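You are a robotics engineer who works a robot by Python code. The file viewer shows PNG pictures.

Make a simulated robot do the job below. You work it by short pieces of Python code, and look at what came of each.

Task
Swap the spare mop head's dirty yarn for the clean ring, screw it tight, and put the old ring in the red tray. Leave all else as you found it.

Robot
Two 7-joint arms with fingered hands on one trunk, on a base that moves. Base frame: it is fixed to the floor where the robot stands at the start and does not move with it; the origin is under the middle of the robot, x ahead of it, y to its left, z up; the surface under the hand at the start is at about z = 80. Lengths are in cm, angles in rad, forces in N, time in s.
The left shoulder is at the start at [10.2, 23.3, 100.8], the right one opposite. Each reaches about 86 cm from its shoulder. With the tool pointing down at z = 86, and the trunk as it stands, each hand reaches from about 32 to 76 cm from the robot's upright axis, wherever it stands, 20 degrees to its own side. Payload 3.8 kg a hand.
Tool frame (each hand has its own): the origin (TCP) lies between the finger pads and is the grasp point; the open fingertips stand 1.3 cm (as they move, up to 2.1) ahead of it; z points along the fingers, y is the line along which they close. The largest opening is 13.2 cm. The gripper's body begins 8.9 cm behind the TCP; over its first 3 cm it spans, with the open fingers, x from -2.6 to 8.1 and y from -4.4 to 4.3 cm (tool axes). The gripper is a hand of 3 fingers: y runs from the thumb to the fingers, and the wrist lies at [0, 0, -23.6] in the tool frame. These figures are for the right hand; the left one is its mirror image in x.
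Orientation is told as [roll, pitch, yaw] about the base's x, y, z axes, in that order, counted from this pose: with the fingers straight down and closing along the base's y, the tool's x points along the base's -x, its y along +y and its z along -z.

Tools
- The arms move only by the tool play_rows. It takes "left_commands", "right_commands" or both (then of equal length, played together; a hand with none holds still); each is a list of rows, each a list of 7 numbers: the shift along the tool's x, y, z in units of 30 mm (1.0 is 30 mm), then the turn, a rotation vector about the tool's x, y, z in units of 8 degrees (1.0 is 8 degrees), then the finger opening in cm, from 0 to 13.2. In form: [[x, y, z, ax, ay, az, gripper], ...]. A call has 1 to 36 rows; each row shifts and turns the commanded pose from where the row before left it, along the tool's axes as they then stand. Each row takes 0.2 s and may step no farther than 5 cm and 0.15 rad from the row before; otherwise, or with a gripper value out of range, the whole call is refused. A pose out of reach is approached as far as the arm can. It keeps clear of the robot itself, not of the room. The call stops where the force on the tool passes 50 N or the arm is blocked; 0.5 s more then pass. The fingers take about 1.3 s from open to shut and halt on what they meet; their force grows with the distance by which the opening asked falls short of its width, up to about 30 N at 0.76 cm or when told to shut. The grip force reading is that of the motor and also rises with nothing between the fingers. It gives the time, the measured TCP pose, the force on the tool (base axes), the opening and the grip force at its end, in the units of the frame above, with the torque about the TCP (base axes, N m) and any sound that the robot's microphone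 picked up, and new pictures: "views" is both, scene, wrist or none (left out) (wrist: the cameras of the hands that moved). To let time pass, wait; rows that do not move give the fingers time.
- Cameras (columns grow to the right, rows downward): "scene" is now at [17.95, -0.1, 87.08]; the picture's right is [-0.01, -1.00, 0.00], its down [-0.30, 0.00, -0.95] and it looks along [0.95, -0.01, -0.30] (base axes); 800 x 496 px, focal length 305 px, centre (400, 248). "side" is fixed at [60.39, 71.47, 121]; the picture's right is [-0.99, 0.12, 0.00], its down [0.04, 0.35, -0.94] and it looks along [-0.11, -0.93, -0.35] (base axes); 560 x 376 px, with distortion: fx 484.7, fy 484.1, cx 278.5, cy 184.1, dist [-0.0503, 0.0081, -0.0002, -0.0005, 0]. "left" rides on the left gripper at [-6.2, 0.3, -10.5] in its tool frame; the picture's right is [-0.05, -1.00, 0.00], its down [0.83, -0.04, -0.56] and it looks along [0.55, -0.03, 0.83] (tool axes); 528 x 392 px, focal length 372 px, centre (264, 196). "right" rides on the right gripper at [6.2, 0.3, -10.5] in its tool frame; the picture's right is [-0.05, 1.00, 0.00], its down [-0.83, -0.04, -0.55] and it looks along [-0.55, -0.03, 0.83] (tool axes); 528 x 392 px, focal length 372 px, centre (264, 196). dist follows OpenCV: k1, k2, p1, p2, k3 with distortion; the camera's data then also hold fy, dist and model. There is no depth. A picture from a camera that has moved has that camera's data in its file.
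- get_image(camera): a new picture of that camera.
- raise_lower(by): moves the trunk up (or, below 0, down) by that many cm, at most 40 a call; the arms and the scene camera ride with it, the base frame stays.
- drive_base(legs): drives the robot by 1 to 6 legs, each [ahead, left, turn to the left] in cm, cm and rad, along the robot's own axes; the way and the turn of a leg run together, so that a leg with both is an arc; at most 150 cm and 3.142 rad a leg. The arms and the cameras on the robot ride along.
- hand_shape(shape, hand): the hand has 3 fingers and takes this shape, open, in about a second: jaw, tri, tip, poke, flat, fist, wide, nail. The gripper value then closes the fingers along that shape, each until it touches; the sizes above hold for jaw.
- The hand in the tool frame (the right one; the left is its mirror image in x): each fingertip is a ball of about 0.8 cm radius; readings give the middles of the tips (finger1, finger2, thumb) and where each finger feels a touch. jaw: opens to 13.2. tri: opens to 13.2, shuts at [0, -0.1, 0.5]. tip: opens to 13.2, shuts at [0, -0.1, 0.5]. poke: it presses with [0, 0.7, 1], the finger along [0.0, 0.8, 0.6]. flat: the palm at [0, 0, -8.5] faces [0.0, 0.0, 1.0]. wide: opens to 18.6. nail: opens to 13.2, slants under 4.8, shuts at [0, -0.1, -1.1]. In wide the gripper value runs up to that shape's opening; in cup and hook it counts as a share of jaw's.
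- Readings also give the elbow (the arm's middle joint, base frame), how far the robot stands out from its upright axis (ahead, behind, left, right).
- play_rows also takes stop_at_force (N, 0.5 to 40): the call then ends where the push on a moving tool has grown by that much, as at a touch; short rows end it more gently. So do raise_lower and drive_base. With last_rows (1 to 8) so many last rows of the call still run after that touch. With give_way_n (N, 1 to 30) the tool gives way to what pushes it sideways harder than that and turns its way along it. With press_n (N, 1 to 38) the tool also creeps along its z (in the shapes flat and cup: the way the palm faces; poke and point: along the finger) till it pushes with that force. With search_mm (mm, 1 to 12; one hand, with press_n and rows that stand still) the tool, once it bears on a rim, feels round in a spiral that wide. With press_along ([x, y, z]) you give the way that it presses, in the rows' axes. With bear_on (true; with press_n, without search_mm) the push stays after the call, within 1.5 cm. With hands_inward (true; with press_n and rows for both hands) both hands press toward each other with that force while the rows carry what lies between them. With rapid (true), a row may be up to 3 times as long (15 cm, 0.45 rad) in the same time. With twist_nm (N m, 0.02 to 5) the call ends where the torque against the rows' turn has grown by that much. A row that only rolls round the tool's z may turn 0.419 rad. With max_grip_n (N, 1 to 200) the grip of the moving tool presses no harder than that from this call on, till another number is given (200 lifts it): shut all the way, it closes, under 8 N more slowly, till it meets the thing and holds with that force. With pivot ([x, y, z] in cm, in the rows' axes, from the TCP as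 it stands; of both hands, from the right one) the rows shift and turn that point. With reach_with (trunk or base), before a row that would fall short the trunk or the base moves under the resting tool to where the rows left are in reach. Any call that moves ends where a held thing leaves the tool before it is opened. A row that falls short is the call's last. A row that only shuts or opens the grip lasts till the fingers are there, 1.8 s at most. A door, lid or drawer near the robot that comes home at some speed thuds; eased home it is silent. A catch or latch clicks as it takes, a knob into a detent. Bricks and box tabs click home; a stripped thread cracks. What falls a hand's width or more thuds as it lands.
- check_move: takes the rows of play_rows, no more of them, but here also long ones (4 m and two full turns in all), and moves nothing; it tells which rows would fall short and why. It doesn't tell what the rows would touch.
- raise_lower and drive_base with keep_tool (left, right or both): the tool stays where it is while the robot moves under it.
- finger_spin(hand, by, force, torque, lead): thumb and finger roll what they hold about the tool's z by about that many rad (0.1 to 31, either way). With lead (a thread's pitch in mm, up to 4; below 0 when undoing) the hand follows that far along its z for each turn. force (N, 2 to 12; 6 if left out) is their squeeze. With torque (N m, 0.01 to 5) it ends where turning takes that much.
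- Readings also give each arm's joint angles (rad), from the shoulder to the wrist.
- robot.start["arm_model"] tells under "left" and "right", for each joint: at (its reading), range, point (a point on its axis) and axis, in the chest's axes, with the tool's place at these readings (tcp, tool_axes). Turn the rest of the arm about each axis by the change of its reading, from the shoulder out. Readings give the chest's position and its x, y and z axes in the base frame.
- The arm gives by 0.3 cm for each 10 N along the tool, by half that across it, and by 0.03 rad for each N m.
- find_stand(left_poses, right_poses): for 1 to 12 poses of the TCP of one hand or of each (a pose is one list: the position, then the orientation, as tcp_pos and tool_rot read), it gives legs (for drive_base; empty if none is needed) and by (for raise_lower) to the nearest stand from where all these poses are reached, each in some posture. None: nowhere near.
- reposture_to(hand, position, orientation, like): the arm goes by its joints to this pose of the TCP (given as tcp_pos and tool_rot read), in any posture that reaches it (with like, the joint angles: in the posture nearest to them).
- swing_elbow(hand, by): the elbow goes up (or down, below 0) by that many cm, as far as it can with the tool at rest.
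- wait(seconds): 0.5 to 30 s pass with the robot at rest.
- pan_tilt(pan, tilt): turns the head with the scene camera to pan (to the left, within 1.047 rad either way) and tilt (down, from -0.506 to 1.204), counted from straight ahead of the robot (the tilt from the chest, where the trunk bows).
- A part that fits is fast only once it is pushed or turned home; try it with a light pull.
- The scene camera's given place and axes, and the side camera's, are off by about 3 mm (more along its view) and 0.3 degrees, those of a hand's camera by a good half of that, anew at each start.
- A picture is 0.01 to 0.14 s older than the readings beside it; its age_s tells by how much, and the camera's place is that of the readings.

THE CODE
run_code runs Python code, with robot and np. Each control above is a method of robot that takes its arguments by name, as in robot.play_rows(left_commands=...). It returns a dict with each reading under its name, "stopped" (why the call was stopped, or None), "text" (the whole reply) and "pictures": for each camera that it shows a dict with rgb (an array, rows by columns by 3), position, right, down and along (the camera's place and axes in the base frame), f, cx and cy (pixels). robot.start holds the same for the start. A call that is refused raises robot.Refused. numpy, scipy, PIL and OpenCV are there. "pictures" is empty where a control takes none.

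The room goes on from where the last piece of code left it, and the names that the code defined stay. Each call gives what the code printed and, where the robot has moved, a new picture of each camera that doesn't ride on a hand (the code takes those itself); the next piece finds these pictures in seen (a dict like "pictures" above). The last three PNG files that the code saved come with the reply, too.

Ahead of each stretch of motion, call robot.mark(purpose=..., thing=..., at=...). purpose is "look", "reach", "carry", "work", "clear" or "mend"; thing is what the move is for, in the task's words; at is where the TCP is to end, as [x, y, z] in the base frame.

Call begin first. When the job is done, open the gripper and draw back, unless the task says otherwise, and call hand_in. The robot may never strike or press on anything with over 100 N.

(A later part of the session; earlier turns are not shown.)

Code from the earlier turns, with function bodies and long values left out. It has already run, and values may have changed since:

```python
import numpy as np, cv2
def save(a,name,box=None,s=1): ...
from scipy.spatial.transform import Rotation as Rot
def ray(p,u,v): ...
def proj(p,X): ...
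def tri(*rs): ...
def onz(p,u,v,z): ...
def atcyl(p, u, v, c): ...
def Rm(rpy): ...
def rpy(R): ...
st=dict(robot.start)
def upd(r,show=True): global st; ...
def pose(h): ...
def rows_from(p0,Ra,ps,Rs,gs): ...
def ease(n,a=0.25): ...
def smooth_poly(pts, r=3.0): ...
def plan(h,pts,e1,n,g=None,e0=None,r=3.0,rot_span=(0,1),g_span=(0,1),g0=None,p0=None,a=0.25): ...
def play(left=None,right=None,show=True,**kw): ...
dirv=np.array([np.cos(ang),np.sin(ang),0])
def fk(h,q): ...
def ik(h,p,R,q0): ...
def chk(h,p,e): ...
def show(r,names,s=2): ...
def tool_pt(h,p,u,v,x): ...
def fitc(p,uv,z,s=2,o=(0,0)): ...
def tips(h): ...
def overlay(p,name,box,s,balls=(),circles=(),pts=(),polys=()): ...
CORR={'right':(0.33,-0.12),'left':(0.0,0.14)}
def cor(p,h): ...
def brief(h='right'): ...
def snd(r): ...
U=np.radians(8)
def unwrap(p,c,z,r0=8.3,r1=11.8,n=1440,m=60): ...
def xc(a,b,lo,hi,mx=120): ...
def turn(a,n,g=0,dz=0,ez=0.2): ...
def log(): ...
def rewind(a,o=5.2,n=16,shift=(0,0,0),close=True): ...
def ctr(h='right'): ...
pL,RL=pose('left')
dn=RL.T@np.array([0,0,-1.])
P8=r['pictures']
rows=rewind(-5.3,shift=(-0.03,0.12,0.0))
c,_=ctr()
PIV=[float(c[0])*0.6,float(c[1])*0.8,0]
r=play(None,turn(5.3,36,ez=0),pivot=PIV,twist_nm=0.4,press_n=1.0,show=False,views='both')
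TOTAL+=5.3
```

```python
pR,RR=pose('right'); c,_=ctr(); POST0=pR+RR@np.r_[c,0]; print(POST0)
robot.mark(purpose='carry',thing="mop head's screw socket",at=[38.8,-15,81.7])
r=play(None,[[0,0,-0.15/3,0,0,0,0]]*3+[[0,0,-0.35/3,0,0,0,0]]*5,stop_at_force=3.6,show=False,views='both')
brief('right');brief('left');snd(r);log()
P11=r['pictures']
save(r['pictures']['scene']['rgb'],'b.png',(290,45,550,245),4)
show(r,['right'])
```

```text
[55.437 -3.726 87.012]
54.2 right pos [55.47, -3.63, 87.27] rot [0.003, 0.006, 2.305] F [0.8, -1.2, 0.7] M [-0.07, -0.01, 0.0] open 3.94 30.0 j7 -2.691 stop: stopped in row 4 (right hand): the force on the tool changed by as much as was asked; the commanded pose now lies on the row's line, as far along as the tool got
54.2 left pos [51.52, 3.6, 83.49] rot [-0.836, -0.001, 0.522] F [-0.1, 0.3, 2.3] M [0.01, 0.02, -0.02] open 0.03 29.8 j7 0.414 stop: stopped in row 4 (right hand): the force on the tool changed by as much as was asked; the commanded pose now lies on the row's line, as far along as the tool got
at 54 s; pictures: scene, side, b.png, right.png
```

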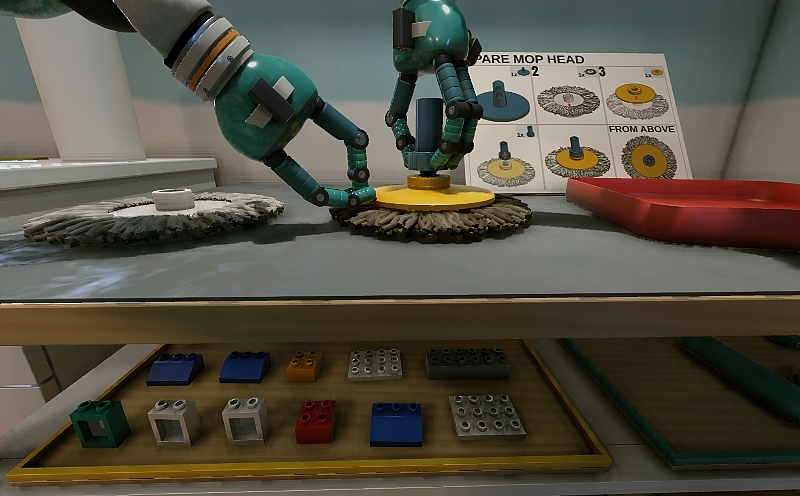

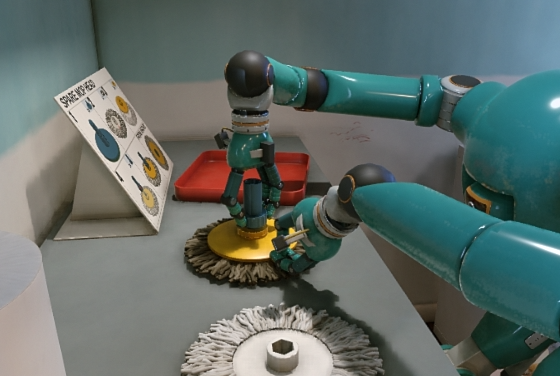

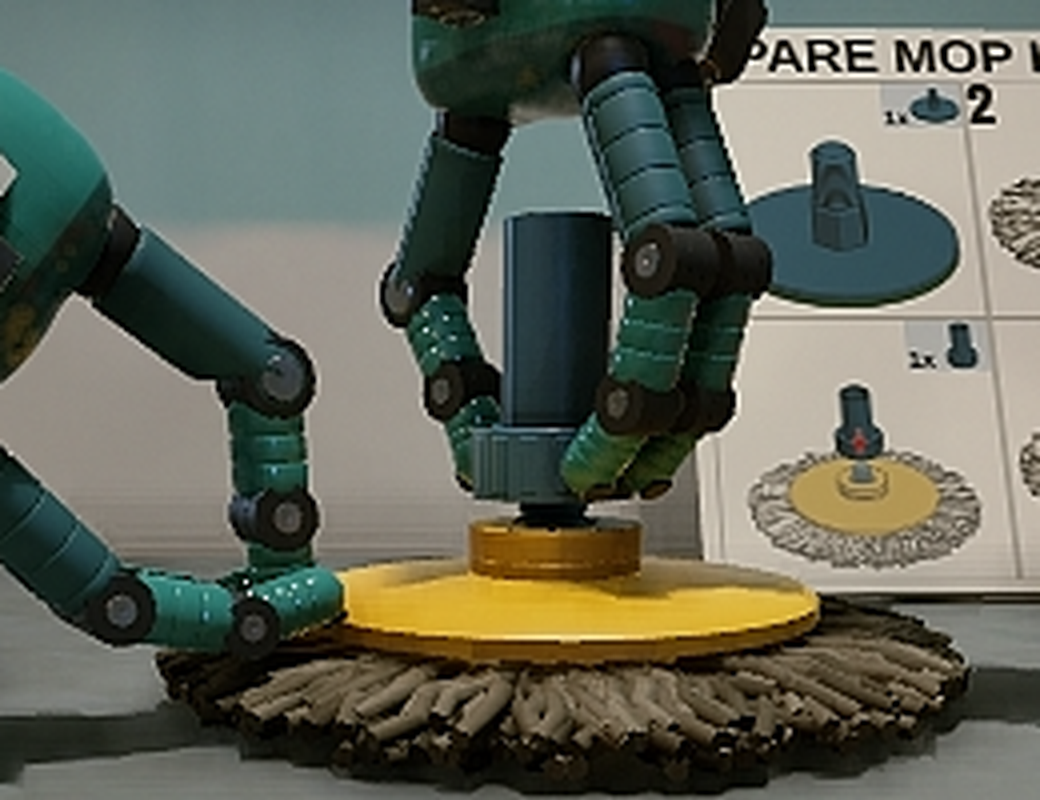

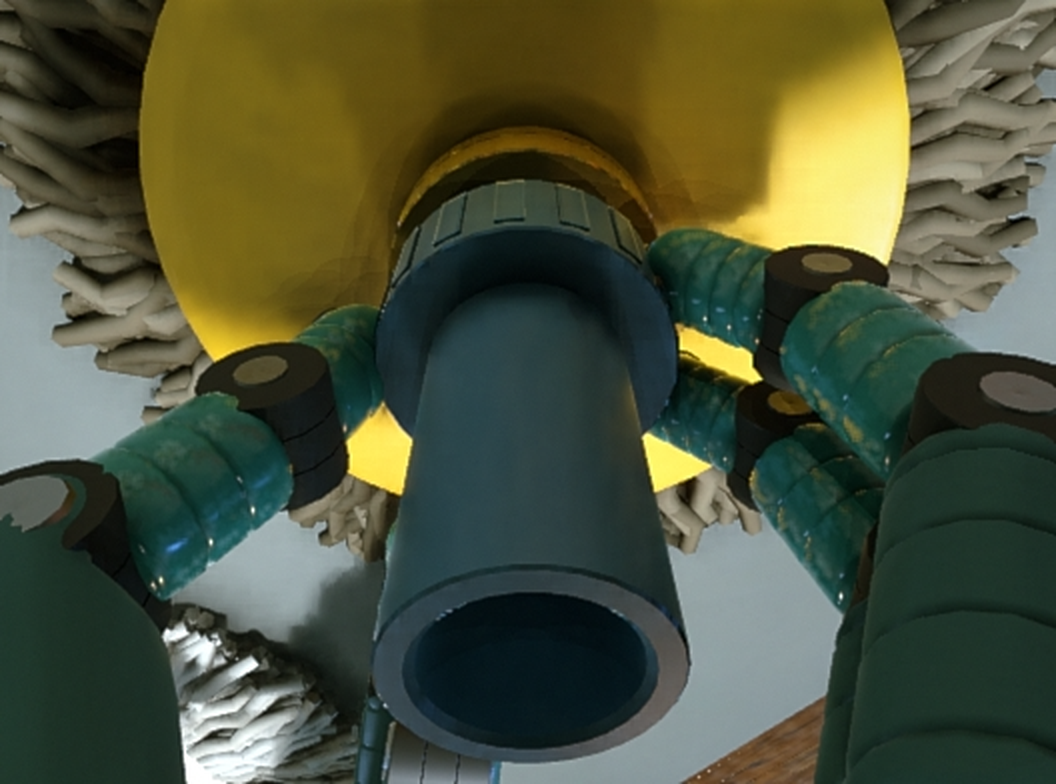

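```python
robot.mark(purpose='work',thing="mop head's screw socket (unscrew)",at=[55.4,-3.7,87.4])
rows=rewind(-5.3,shift=(0.08,0.12,0.0)); rows[0][2]=0.08/3
r=play(None,rows,show=False)
brief('right');brief('left');print(ctr())
c,_=ctr(); PIV=[float(c[0])*0.6,float(c[1])*0.8,0]
pR,RR=pose('right'); POST0=pR+RR@np.r_[c,0]; print(POST0)
r=play(None,turn(5.3,36,ez=0),pivot=PIV,twist_nm=0.4,press_n=1.2,press_along=[0,0,-1],show=False,views='both'); TOTAL+=5.3
brief('right');brief('left');snd(r);log()
P12=r['pictures']
save(r['pictures']['scene']['rgb'],'a.png',(290,45,550,245),4)
show(r,['right'])
print(r['text'])
```

```text
60.3 right pos [55.31, -3.65, 87.15] rot [0.008, 0.001, -2.99] F [-0.4, 0.1, 0.3] M [-0.06, -0.01, -0.01] open 3.96 30.1 j7 2.59 stop: None
60.3 left pos [51.43, 3.61, 83.52] rot [-0.836, -0.003, 0.522] F [0.5, 0.1, 1.7] M [0.04, -0.01, -0.04] open 0.03 29.1 j7 0.415 stop: None
(array([0.244, 0.182]), np.float64(2.900429180830369))
[55.578 -3.793 87.152]
68.0 right pos [55.49, -3.51, 88.0] rot [0.002, 0.006, 2.312] F [-0.4, 0.1, 0.5] M [0.0, 0.0, -0.01] open 3.95 29.9 j7 -2.698 stop: None
68.0 left pos [51.41, 3.62, 83.49] rot [-0.836, -0.003, 0.522] F [0.0, -0.7, 1.7] M [0.03, 0.01, 0.02] open 0.03 29.8 j7 0.417 stop: None
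time: 68.0
left_tcp_pos: [51.41, 3.62, 83.49]
left_tool_rot: [-0.836, -0.003, 0.522]
left_force: [0.0, -0.7, 1.7]
left_still pressing with: 2
left_moment: [0.03, 0.01, 0.02]
left_opening: 0.03
left_grasp_force: 29.8
left_shape: jaw
left_fingertips: [[-1.2, -0.08, 0.3], [1.16, -0.04, 0.2], [0.02, 0.14, 0.02]]
left_touch: [[-1.16, 2.17, -0.35], [1.08, 2.2, -0.29], -]
left_joint angles: [1.759, 1.312, -1.157, 2.218, -1.897, 0.728, 0.417]
left_elbow: [32.34, 46.75, 101.05]
right_tcp_pos: [55.49, -3.51, 88.0]
right_tool_rot: [0.002, 0.006, 2.312]
right_force: [-0.4, 0.1, 0.5]
right_moment: [0.0, 0.0, -0.01]
right_opening: 3.95
right_grasp_force: 29.9
right_shape: jaw
right_fingertips: [[1.2, 2.92, 0.39], [-1.16, 2.72, 0.52], [0.02, -2.71, 0.29]]
right_touch: [[1.01, 2.41, 0.52], [-1.04, 2.21, 0.41], [0.08, -2.1, 0.24]]
right_joint angles: [2.094, 0.723, -1.047, 1.436, 1.581, -1.848, -2.698]
right_elbow: [42.13, -28.93, 103.59]
right joints allow a turn about the tool's z of: [5.585, -0.175]
trunk travel left (down, up): [-30.5, 17.7]
robot x, y, heading: [-0.06, 0.3, -0.002]
stands out: [61.9, 28.8, 53.4, 36.0]
chest position: [5.41, 0.02, 100.73]
chest axes: [[0.8461, 0.0, -0.533], [0.0, 1.0, -0.0001], [0.533, 0.0, 0.8461]]
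head pan, tilt: [-0.01, 0.309]
at 68 s; pictures: scene, side, a.png, right.png
```

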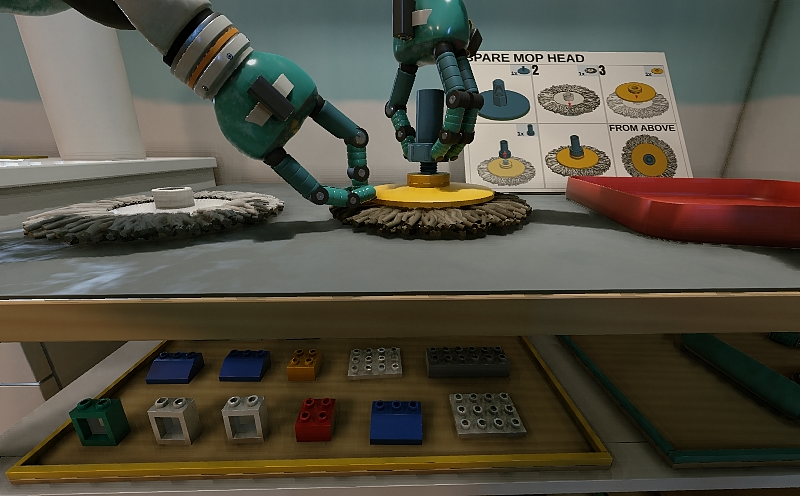

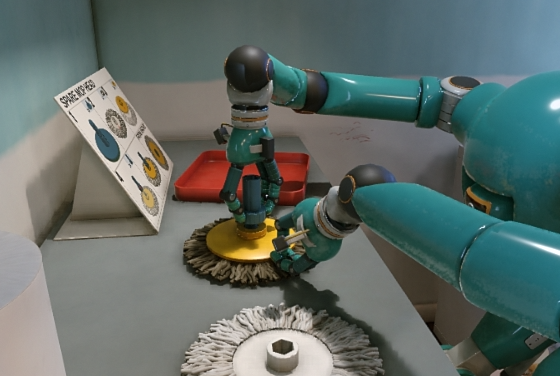

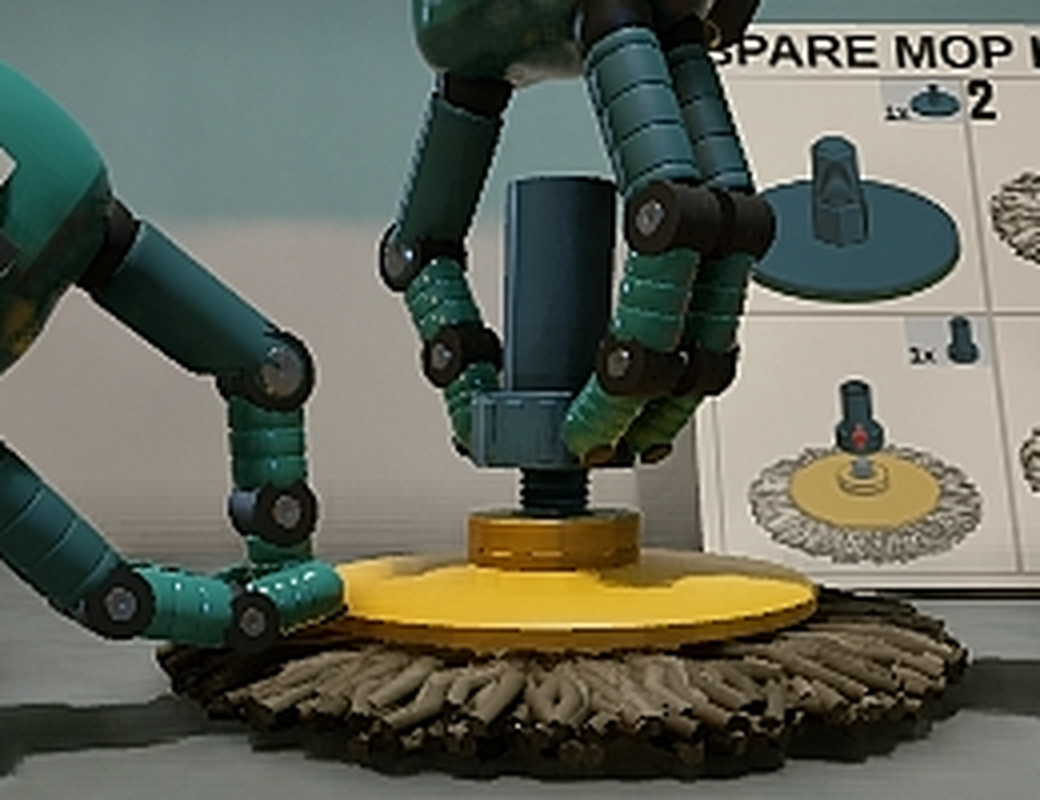

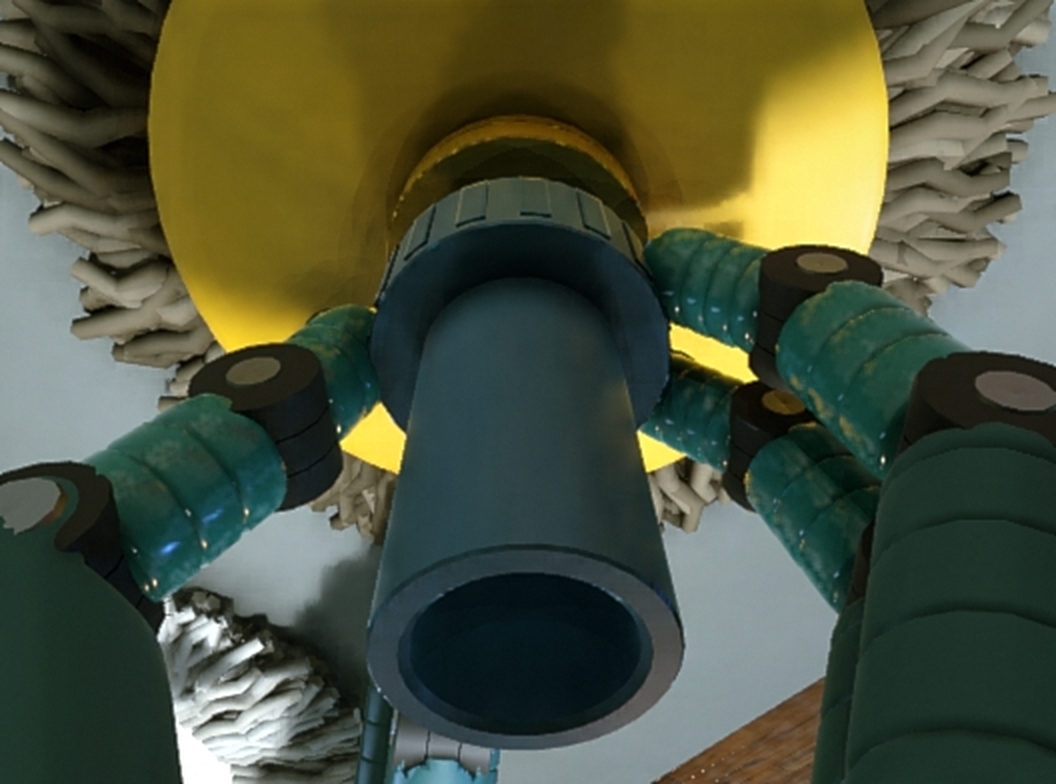

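```python
robot.mark(purpose='carry',thing="mop head's screw socket",at=[38.8,-15,81.7])
r=play(None,[[0,0,-0.3/3,0,0,0,0]]+[[0,0,-0.48/3,0,0,0,0]]*3,stop_at_force=5,show=False,views='both')
brief('right');brief('left');snd(r);log()
P13=r['pictures']
save(r['pictures']['scene']['rgb'],'a.png',(350,110,510,230),7)
def hand_spheres(h,o):
    sx=1 if h=='right' else -1
    y=o/2+0.85 if o>0.2 else 0.2
    j2=np.interp(y,[0.2,2.8,4.15,7.4],[1.8,4.0,4.95,7.5]); j1=np.interp(y,[0.2,2.8,4.15,7.4],[3.9,5.2,5.7,7.0])
    Sx=[]
    for x,s in((1.2,1),(-1.2,1),(0,-1)):
        ch=[np.array(v) for v in([x,s*y,0.5],[x,s*j2,-1.5],[x,s*j1,-4.4],[x,s*2.6,-9.0])]
        for a,b,rad in zip(ch[:-1],ch[1:],(0.85,1.0,1.1)):
            for t in np.linspace(0,1,4): Sx.append([*(a+(b-a)*t),rad])
    for z in(-11.5,-14,-17,-20,-23.6): Sx.append([0,0,z,4.5])
    Sx+=[[sx*7,0,-10.8,2.2],[sx*4.5,0,-11.3,1.5]]
    return np.array(Sx)
def trace(h,rows):
    p,R=pose(h); out=[]
    for w in rows:
        p=p+R@(np.array(w[:3])*3); R=R@Rot.from_rotvec(np.array(w[3:6])*U).as_matrix(); out.append((p,R,w[6]))
    return out
def world(h,p,R,o):
    Sx=hand_spheres(h,o); return Sx[:,:3]@R.T+p,Sx[:,3]
def gaps(ll,rr,oL=None,oR=None):
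    g=[];low=[]
    for a,b in zip(trace('left',ll),trace('right',rr)):
        A,ra=world('left',a[0],a[1],a[2] if oL is None else oL); Bq,rb=world('right',b[0],b[1],b[2] if oR is None else oR)
        g.append((np.linalg.norm(A[:,None]-Bq[None],axis=2)-ra[:,None]-rb[None]).min()); low.append((A[:,2]-ra).min())
    return np.round(g,1),np.round(low,1)
SOCK=np.array([38.8,-15.0]); C=np.array([55.5,-3.75])
pR,_=pose('right'); pL,_=pose('left')
rr=plan('right',[pR+[-1,-0.7,1.5],np.r_[SOCK+[1.5,1],89.5],np.r_[SOCK,82.5]],[0,0,2.31],22,r=[1.2,5])
ll=plan('left',[np.r_[pL[:2]+1.0*dirv[:2],92],np.r_[C,93],np.r_[C,88.6]],[0,0,0.52],22,g=6.4,r=[4,3],rot_span=(0.15,0.85),g_span=(0.35,0.7))
print(gaps(ll,rr,oR=3.95))
print(robot.check_move(left_commands=ll,right_commands=rr)['text'])
```

```text
69.3 right pos [55.39, -3.61, 89.73] rot [0.003, 0.005, 2.306] F [0.4, 0.2, -0.5] M [0.01, 0.0, 0.0] open 3.95 30.0 j7 -2.705 stop: None
69.3 left pos [51.49, 3.61, 83.34] rot [-0.838, 0.0, 0.522] F [-0.2, 1.2, 1.8] M [0.08, 0.03, 0.03] open 0.03 29.8 j7 0.417 stop: None
(array([ 6.6,  6.6,  6.6,  6.5,  6.2,  5.9,  5.7,  5.5,  5.4,  5.5,  5.8,
        6.6,  7.8,  8.7,  9.2,  9.7, 10.2, 10.5, 10.8, 11. , 11.1, 11.1]), array([82.2, 82.6, 83.2, 84. , 84.9, 86.1, 87.2, 87.9, 88.8, 89.5, 89.9,
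       90.2, 90.3, 90.5, 90.7, 90.6, 89.9, 89.2, 88.4, 87.8, 87.4, 87.2]))
every row is in reach
left fingertips at the last pose, as now bent (base frame): [[56.6, -3.3, 88.5], [54.5, -4.5, 88.5], [55.5, -3.7, 88.7]]
right fingertips at the last pose, as now bent (base frame): [[37.7, -18.0, 82.0], [36.2, -16.1, 82.0], [41.0, -13.3, 82.2]]
at 69 s; pictures: scene, side, a.png
```

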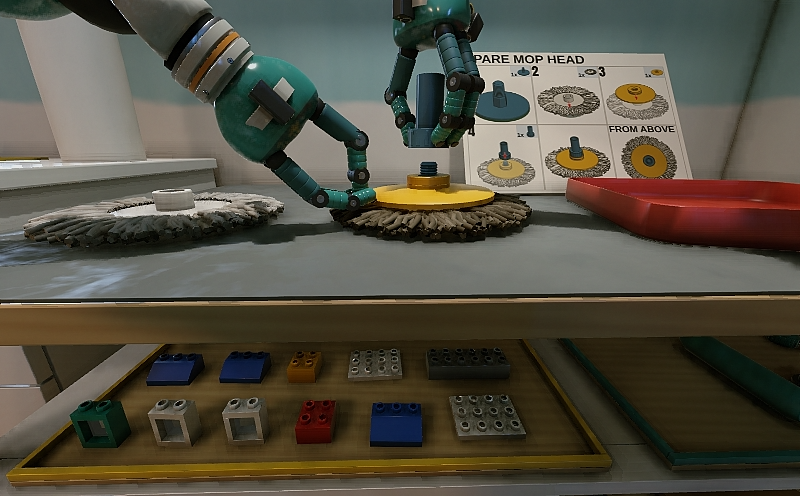

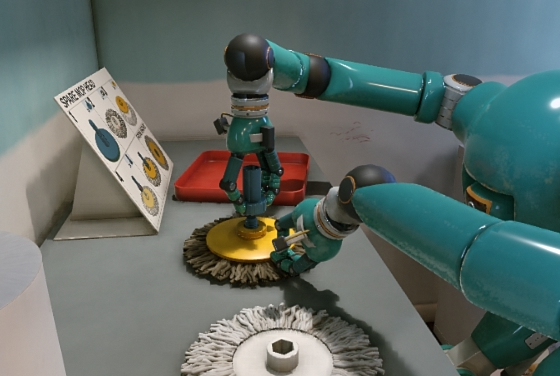

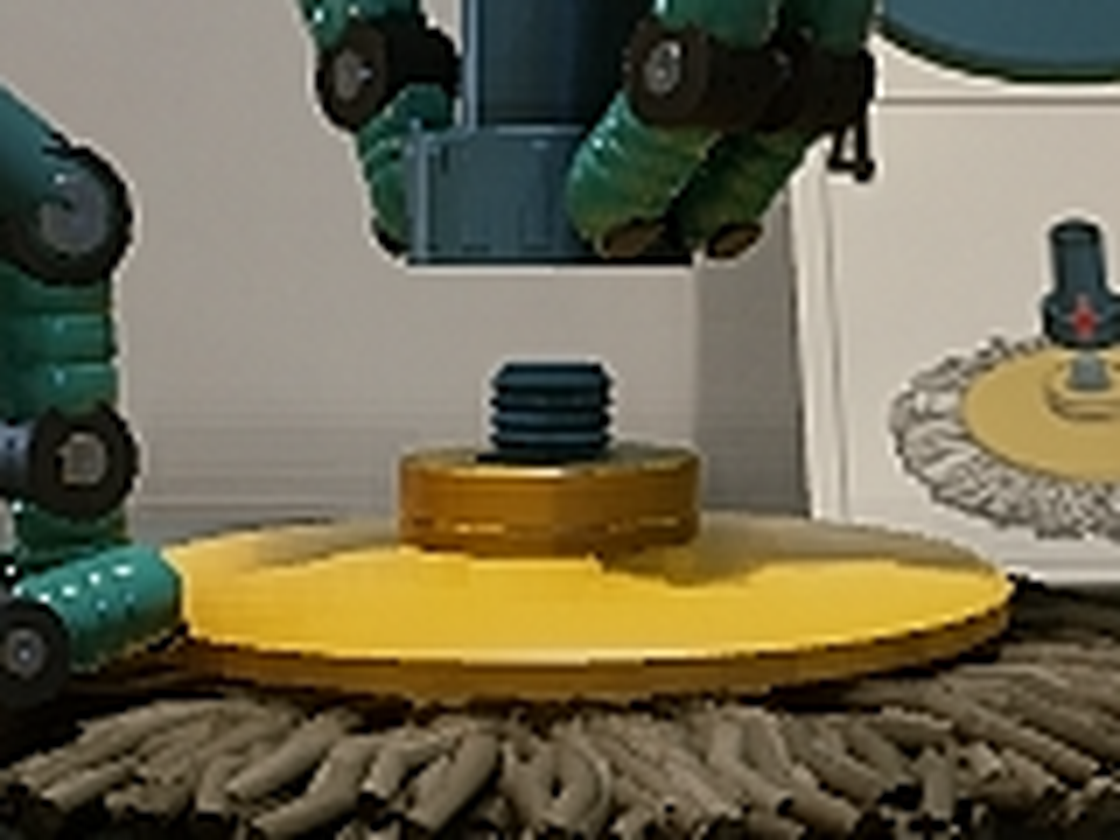

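```python
r=play(ll,rr,show=False,views='both')
brief('right');brief('left');snd(r)
P14=r['pictures']
r=play(None,[[0,0,0.25/3,0,0,0,0]]*6,stop_at_force=2.5,show=False,views='both')
brief('right');snd(r); print(st['right_fingertips'],st.get('right_touch'))
P15=r['pictures']
save(P14['left']['rgb'],'l.png',None,2); save(P15['right']['rgb'],'r.png',None,2)
save(P15['scene']['rgb'],'a.png',(320,100,720,320),3)
```

```text
74.0 right pos [38.92, -15.19, 82.28] rot [0.004, 0.004, 2.316] F [-0.4, 1.2, -0.5] M [0.01, -0.01, 0.0] open 3.95 30.1 j7 -2.368 stop: None
74.0 left pos [55.44, -3.67, 88.73] rot [-0.002, -0.004, 0.522] F [0.1, -1.8, -0.3] M [-0.01, 0.01, -0.01] open 6.28 0.0 j7 0.141 stop: None
75.7 right pos [39.04, -15.3, 81.57] rot [0.004, 0.004, 2.316] F [-0.7, -1.1, 1.1] M [-0.03, 0.06, 0.0] open 3.96 30.1 j7 -2.372 stop: stopped in row 6 (right hand): the force on the tool changed by as much as was asked; the commanded pose now lies on the row's line, as far along as the tool got
[[1.2, 2.92, 0.39], [-1.16, 2.72, 0.52], [0.02, -2.71, 0.29]] [[1.01, 2.4, 0.55], [-1.01, 2.22, 0.48], [0.12, -2.21, 0.42]]
at 76 s; pictures: scene, side, l.png, r.png, a.png
```

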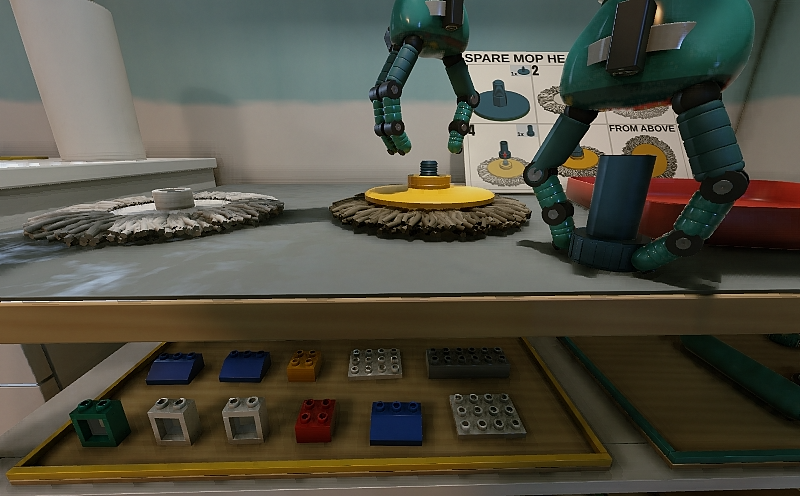

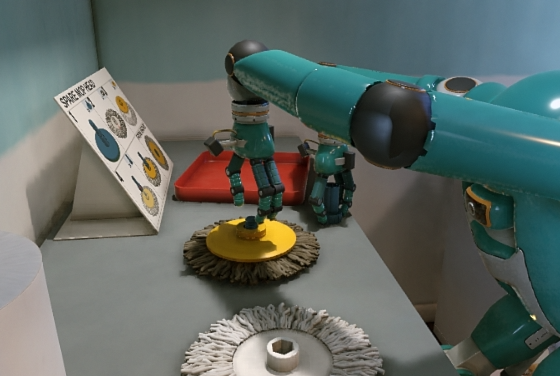

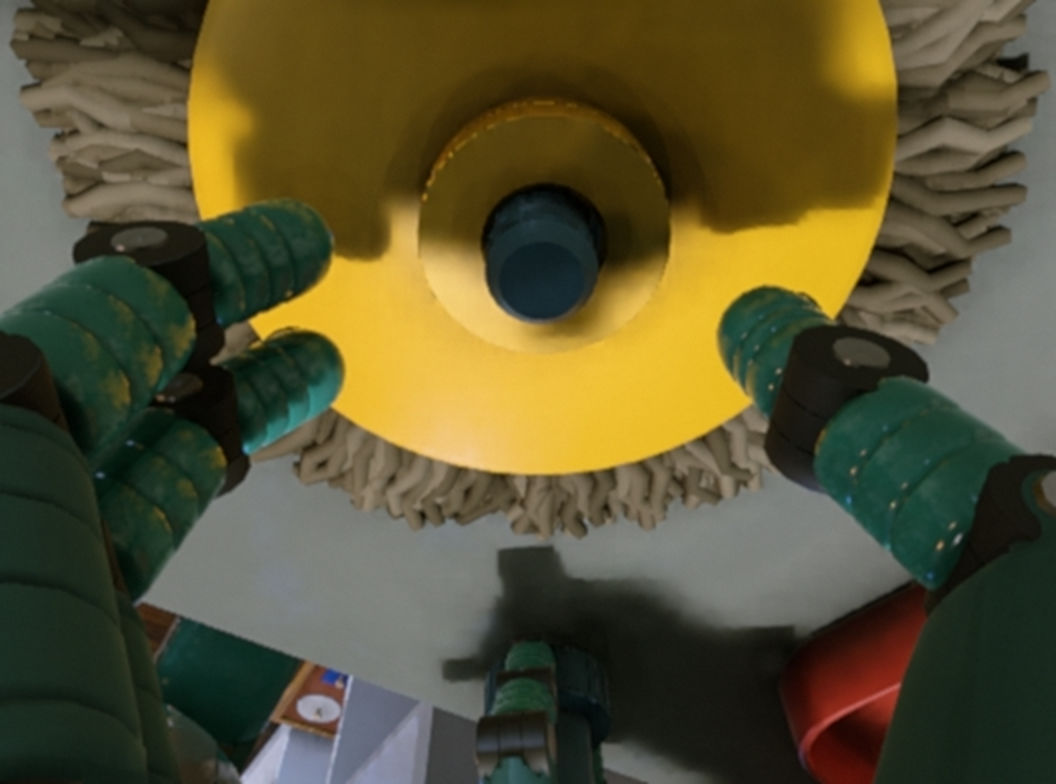

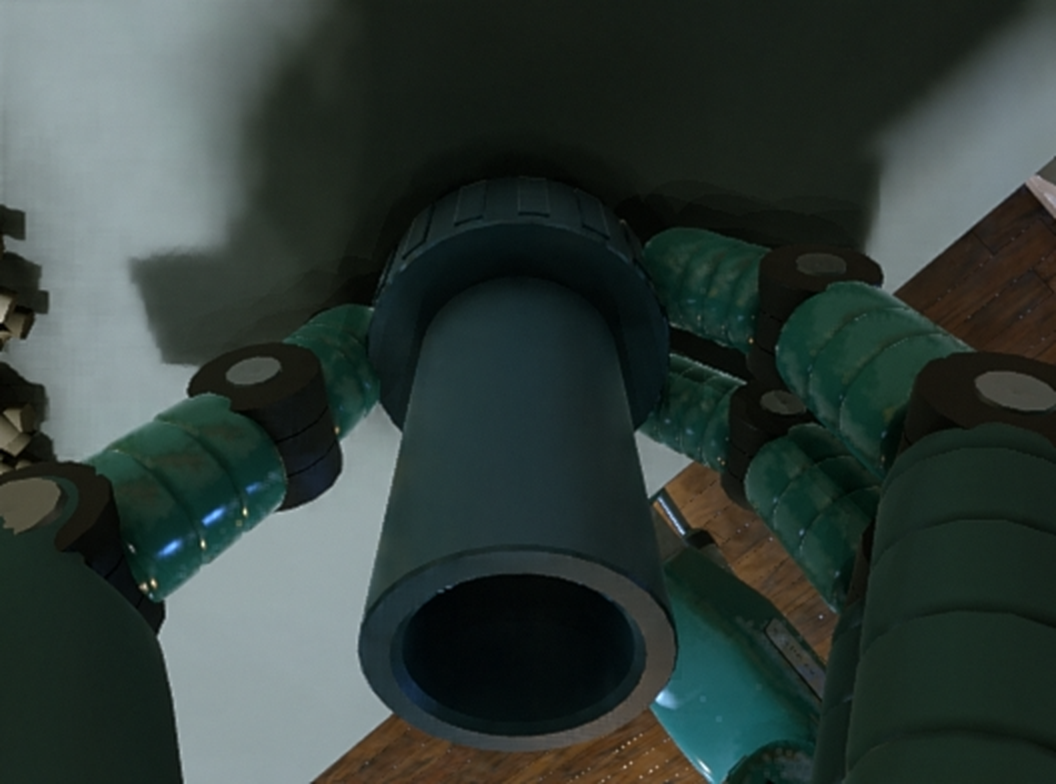

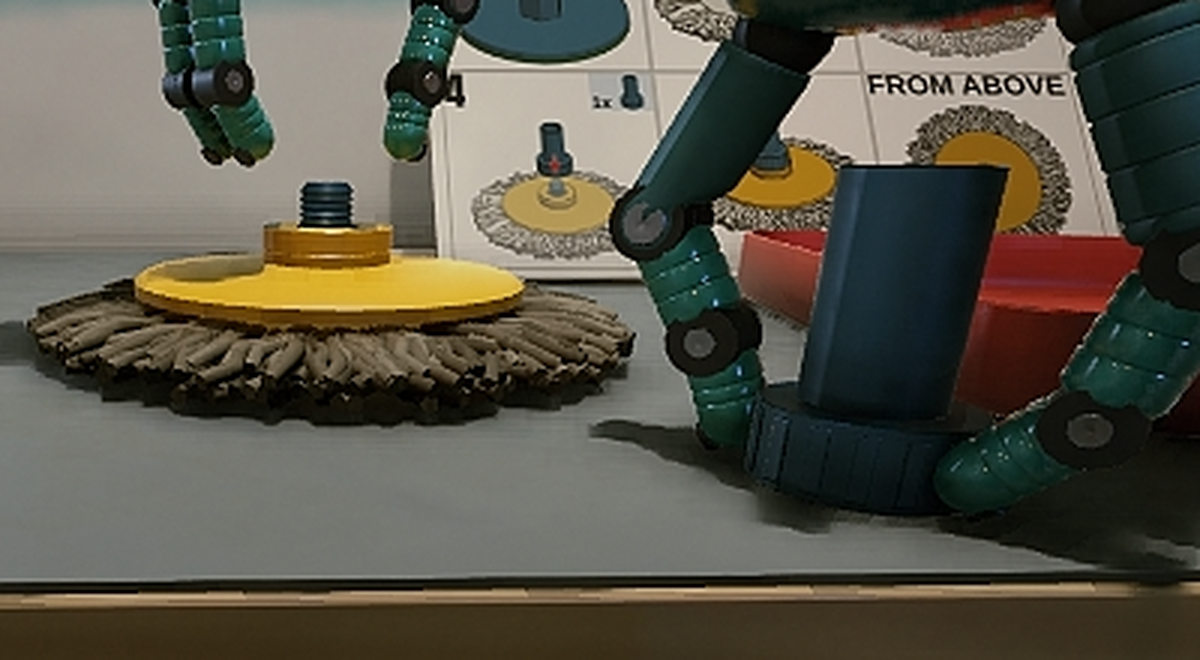

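```python
pR,RR=pose('right'); c,_=ctr(); SOCKP=pR+RR@np.r_[c,0]; SOCKTCP=pR.copy(); print(SOCKP)
pl=cor(P14['left'],'left')
for z in (84.6,84.75,84.9):
    print(z,fitc(pl,[(418,228),(671,225),(545,112),(547,352),(452,148),(637,146),(455,312),(638,312)],z))
print('post',fitc(pl,[(499,282),(584,281),(541,241),(541,320)],86.4))
print('plate',fitc(pl,[(188,125),(897,125),(207,10),(878,5),(540,473),(400,447),(690,440),(860,285)],82.7))
overlay(pl,'l.png',None,2,tips('left'))
print(atcyl(P15['scene'],320+327/3,100+184/3,C), atcyl(P15['scene'],320+264/3,100+229/3,C),atcyl(P15['scene'],320+391/3,100+229/3,C),atcyl(P15['scene'],320+265/3,100+260/3,C))
```

```text
[ 39.072 -15.602  81.572]
84.6 (array([55.929, -4.114]), np.float64(2.645), np.float64(0.065))
84.75 (array([55.978, -4.078]), np.float64(2.618), np.float64(0.065))
84.9 (array([56.027, -4.041]), np.float64(2.591), np.float64(0.064))
post (array([55.806, -4.062]), np.float64(0.814), np.float64(0.006))
plate (array([55.94 , -4.085]), np.float64(7.929), np.float64(0.114))
(array([55.481, -3.936, 86.468]), np.float64(0.18728176082733203)) (array([55.583, -1.466, 84.727]), np.float64(2.2854045749016634)) (array([55.031, -6.477, 84.766]), np.float64(2.766864208617851)) (array([55.584, -1.516, 83.5  ]), np.float64(2.235149577448893))
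at 76 s; pictures: l.png
```

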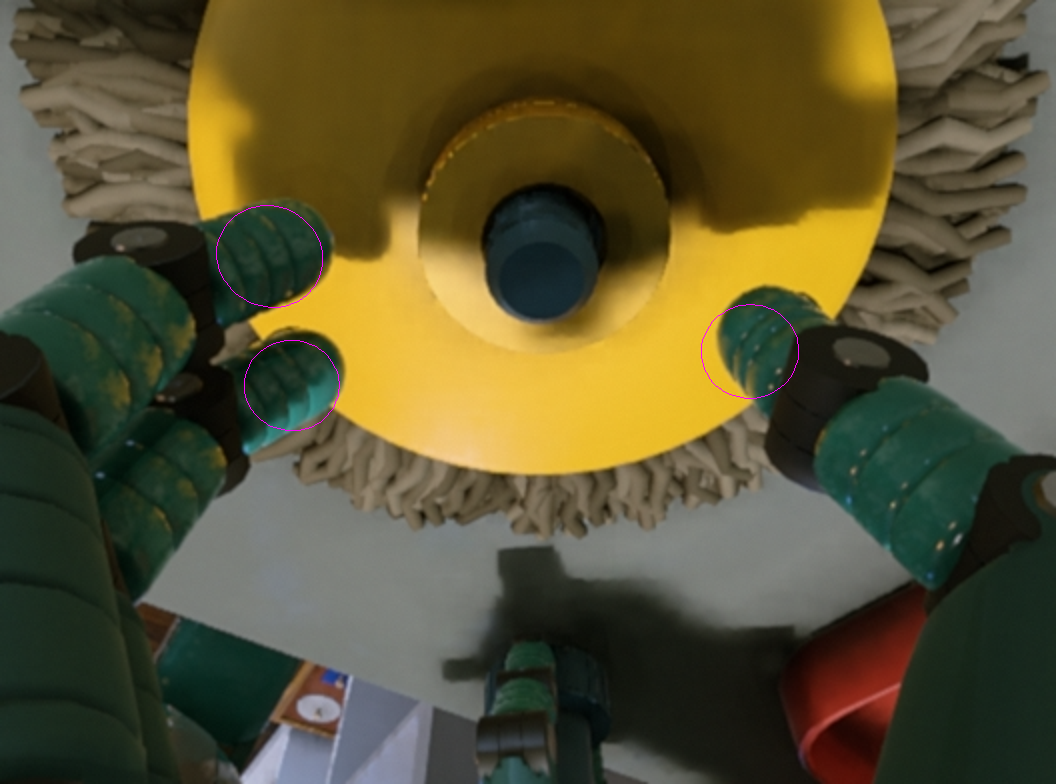

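```python
CORR['left']=(-0.15,0.29)
robot.mark(purpose='reach',thing="mop head's yellow plate",at=[55.7,-4.03,84.85])
ll=plan('left',[[55.7,-4.03,87.5],[55.7,-4.03,84.85]],[0,0,0.52],7,g=6.0,r=1)
rr=[[0,0,0,0,0,0,6.0]]*7
r=play(ll,rr,stop_at_force=4,show=False,views='both')
brief('left');brief('right');snd(r)
P16=r['pictures']
r=play([[0]*7],None,max_grip_n=16,show=False,views='both')
brief('left');print(st['left_fingertips'],st.get('left_touch'),ctr('left'))
P17=r['pictures']
show(r,['left']); save(P17['scene']['rgb'],'a.png',(350,110,510,230),7); save(P16['right']['rgb'],'r.png',None,2)
```

```text
78.0 left pos [55.86, -4.21, 84.77] rot [0.0, -0.004, 0.522] F [-0.8, 0.7, 2.0] M [0.04, 0.05, 0.01] open 6.12 0.0 j7 0.145 stop: None
78.0 right pos [39.03, -15.29, 81.56] rot [0.004, 0.004, 2.316] F [0.0, 0.3, 0.1] M [-0.04, 0.04, 0.05] open 5.98 0.1 j7 -2.372 stop: None
79.3 left pos [55.91, -4.32, 84.85] rot [0.0, -0.005, 0.522] F [0.0, 0.2, 2.9] M [0.19, 0.11, 0.0] open 4.38 16.3 j7 0.145 stop: None
[[-1.21, 2.96, 0.51], [1.16, 3.09, 0.52], [0.02, -2.99, 0.36]] [[-0.84, 2.69, 0.92], [1.03, 2.79, 0.93], [0.07, -2.37, 0.41]] (array([0.133, 0.136]), np.float64(3.127655268712385))
at 79 s; pictures: scene, side, left.png, a.png, r.png
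```

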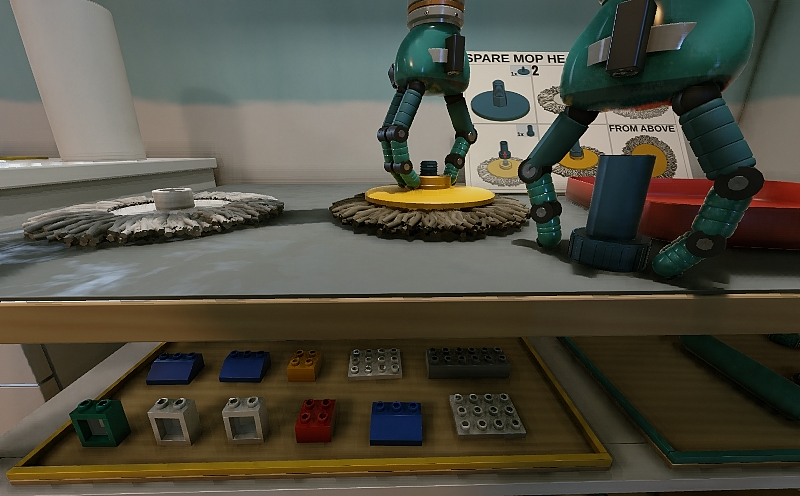

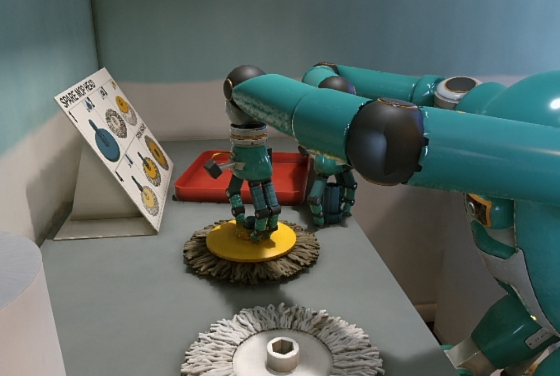

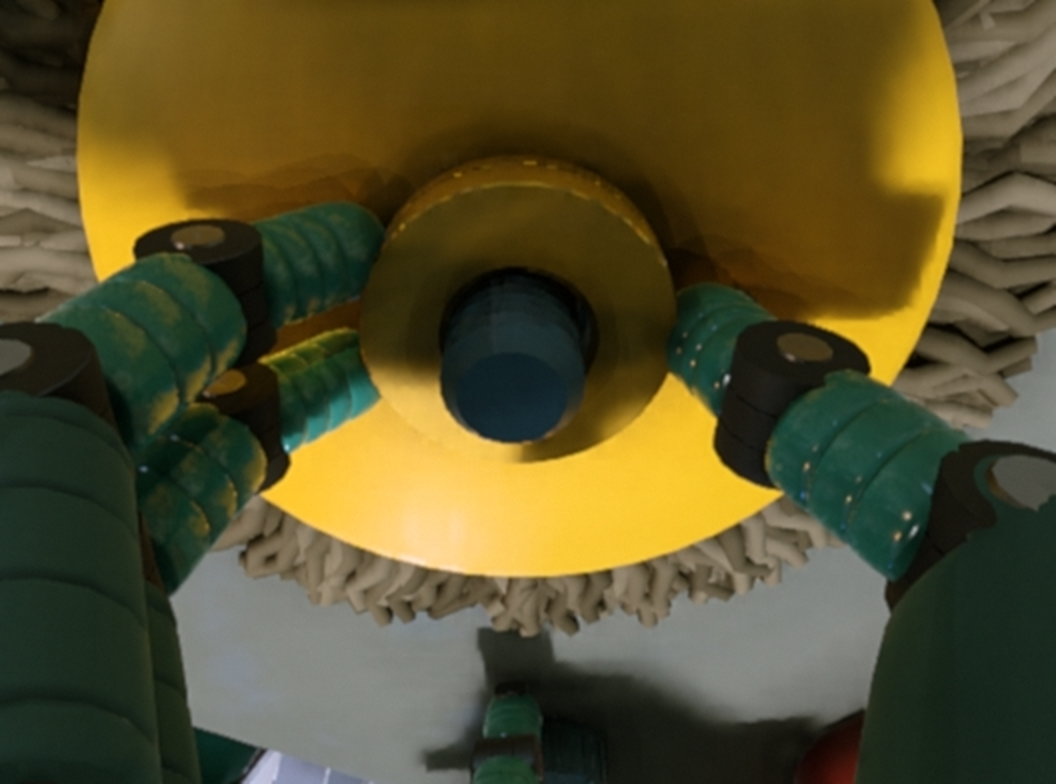

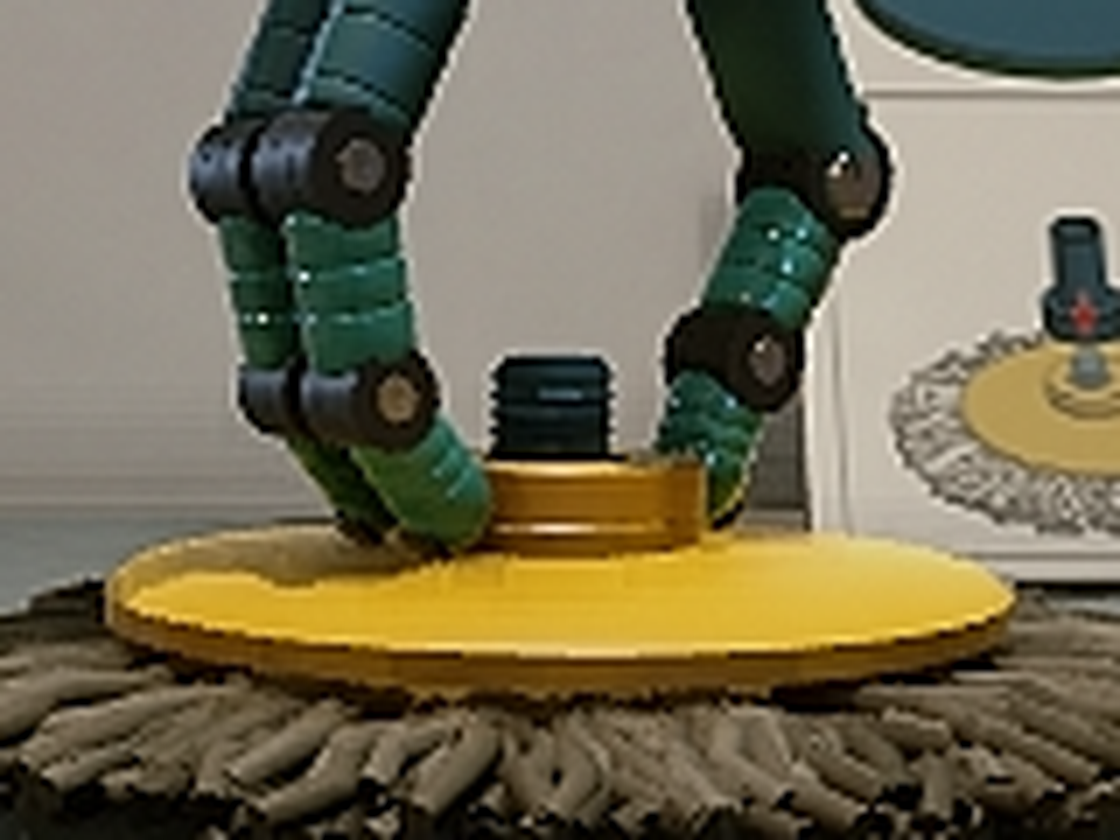

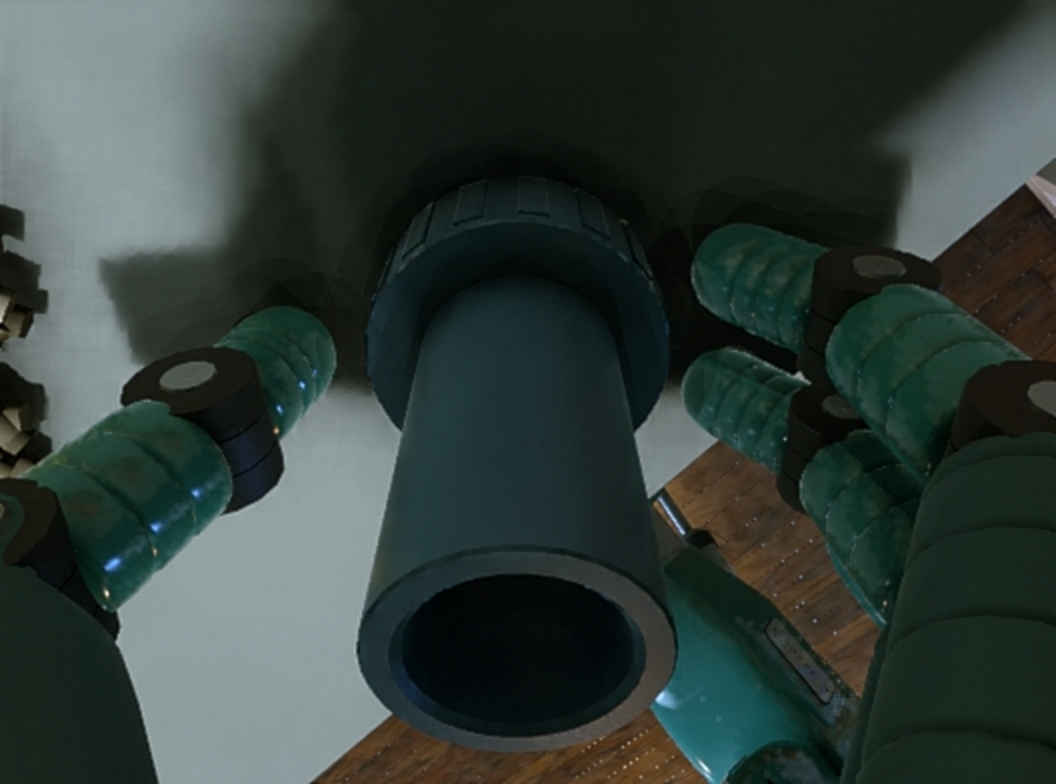

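```python
pL,RL=pose('left'); PLATE_GRIP=pL.copy()
PLT=np.array([70.5,12.0])
robot.mark(purpose='carry',thing="mop head's yellow plate",at=[70.5,12,82.8])
r=play([[0,0,-0.48/3,0,0,0,0]]*11,None,stop_at_force=7,show=False,views='both')
brief('left');print(st['left_fingertips'],st.get('left_touch'));snd(r)
P18=r['pictures']
show(r,['left']); save(P18['scene']['rgb'],'a.png',(320,100,540,250),5)
```

```text
81.9 left pos [55.77, -4.15, 90.12] rot [-0.004, -0.003, 0.521] F [0.8, 0.1, -0.4] M [0.0, -0.02, 0.02] open 4.36 15.8 j7 0.122 stop: None
[[-1.21, 2.96, 0.51], [1.16, 3.09, 0.52], [0.02, -2.99, 0.36]] [[-1.04, 2.52, 0.48], [1.1, 2.62, 0.69], [0.16, -2.43, 0.28]]
at 82 s; pictures: scene, side, left.png, a.png
```

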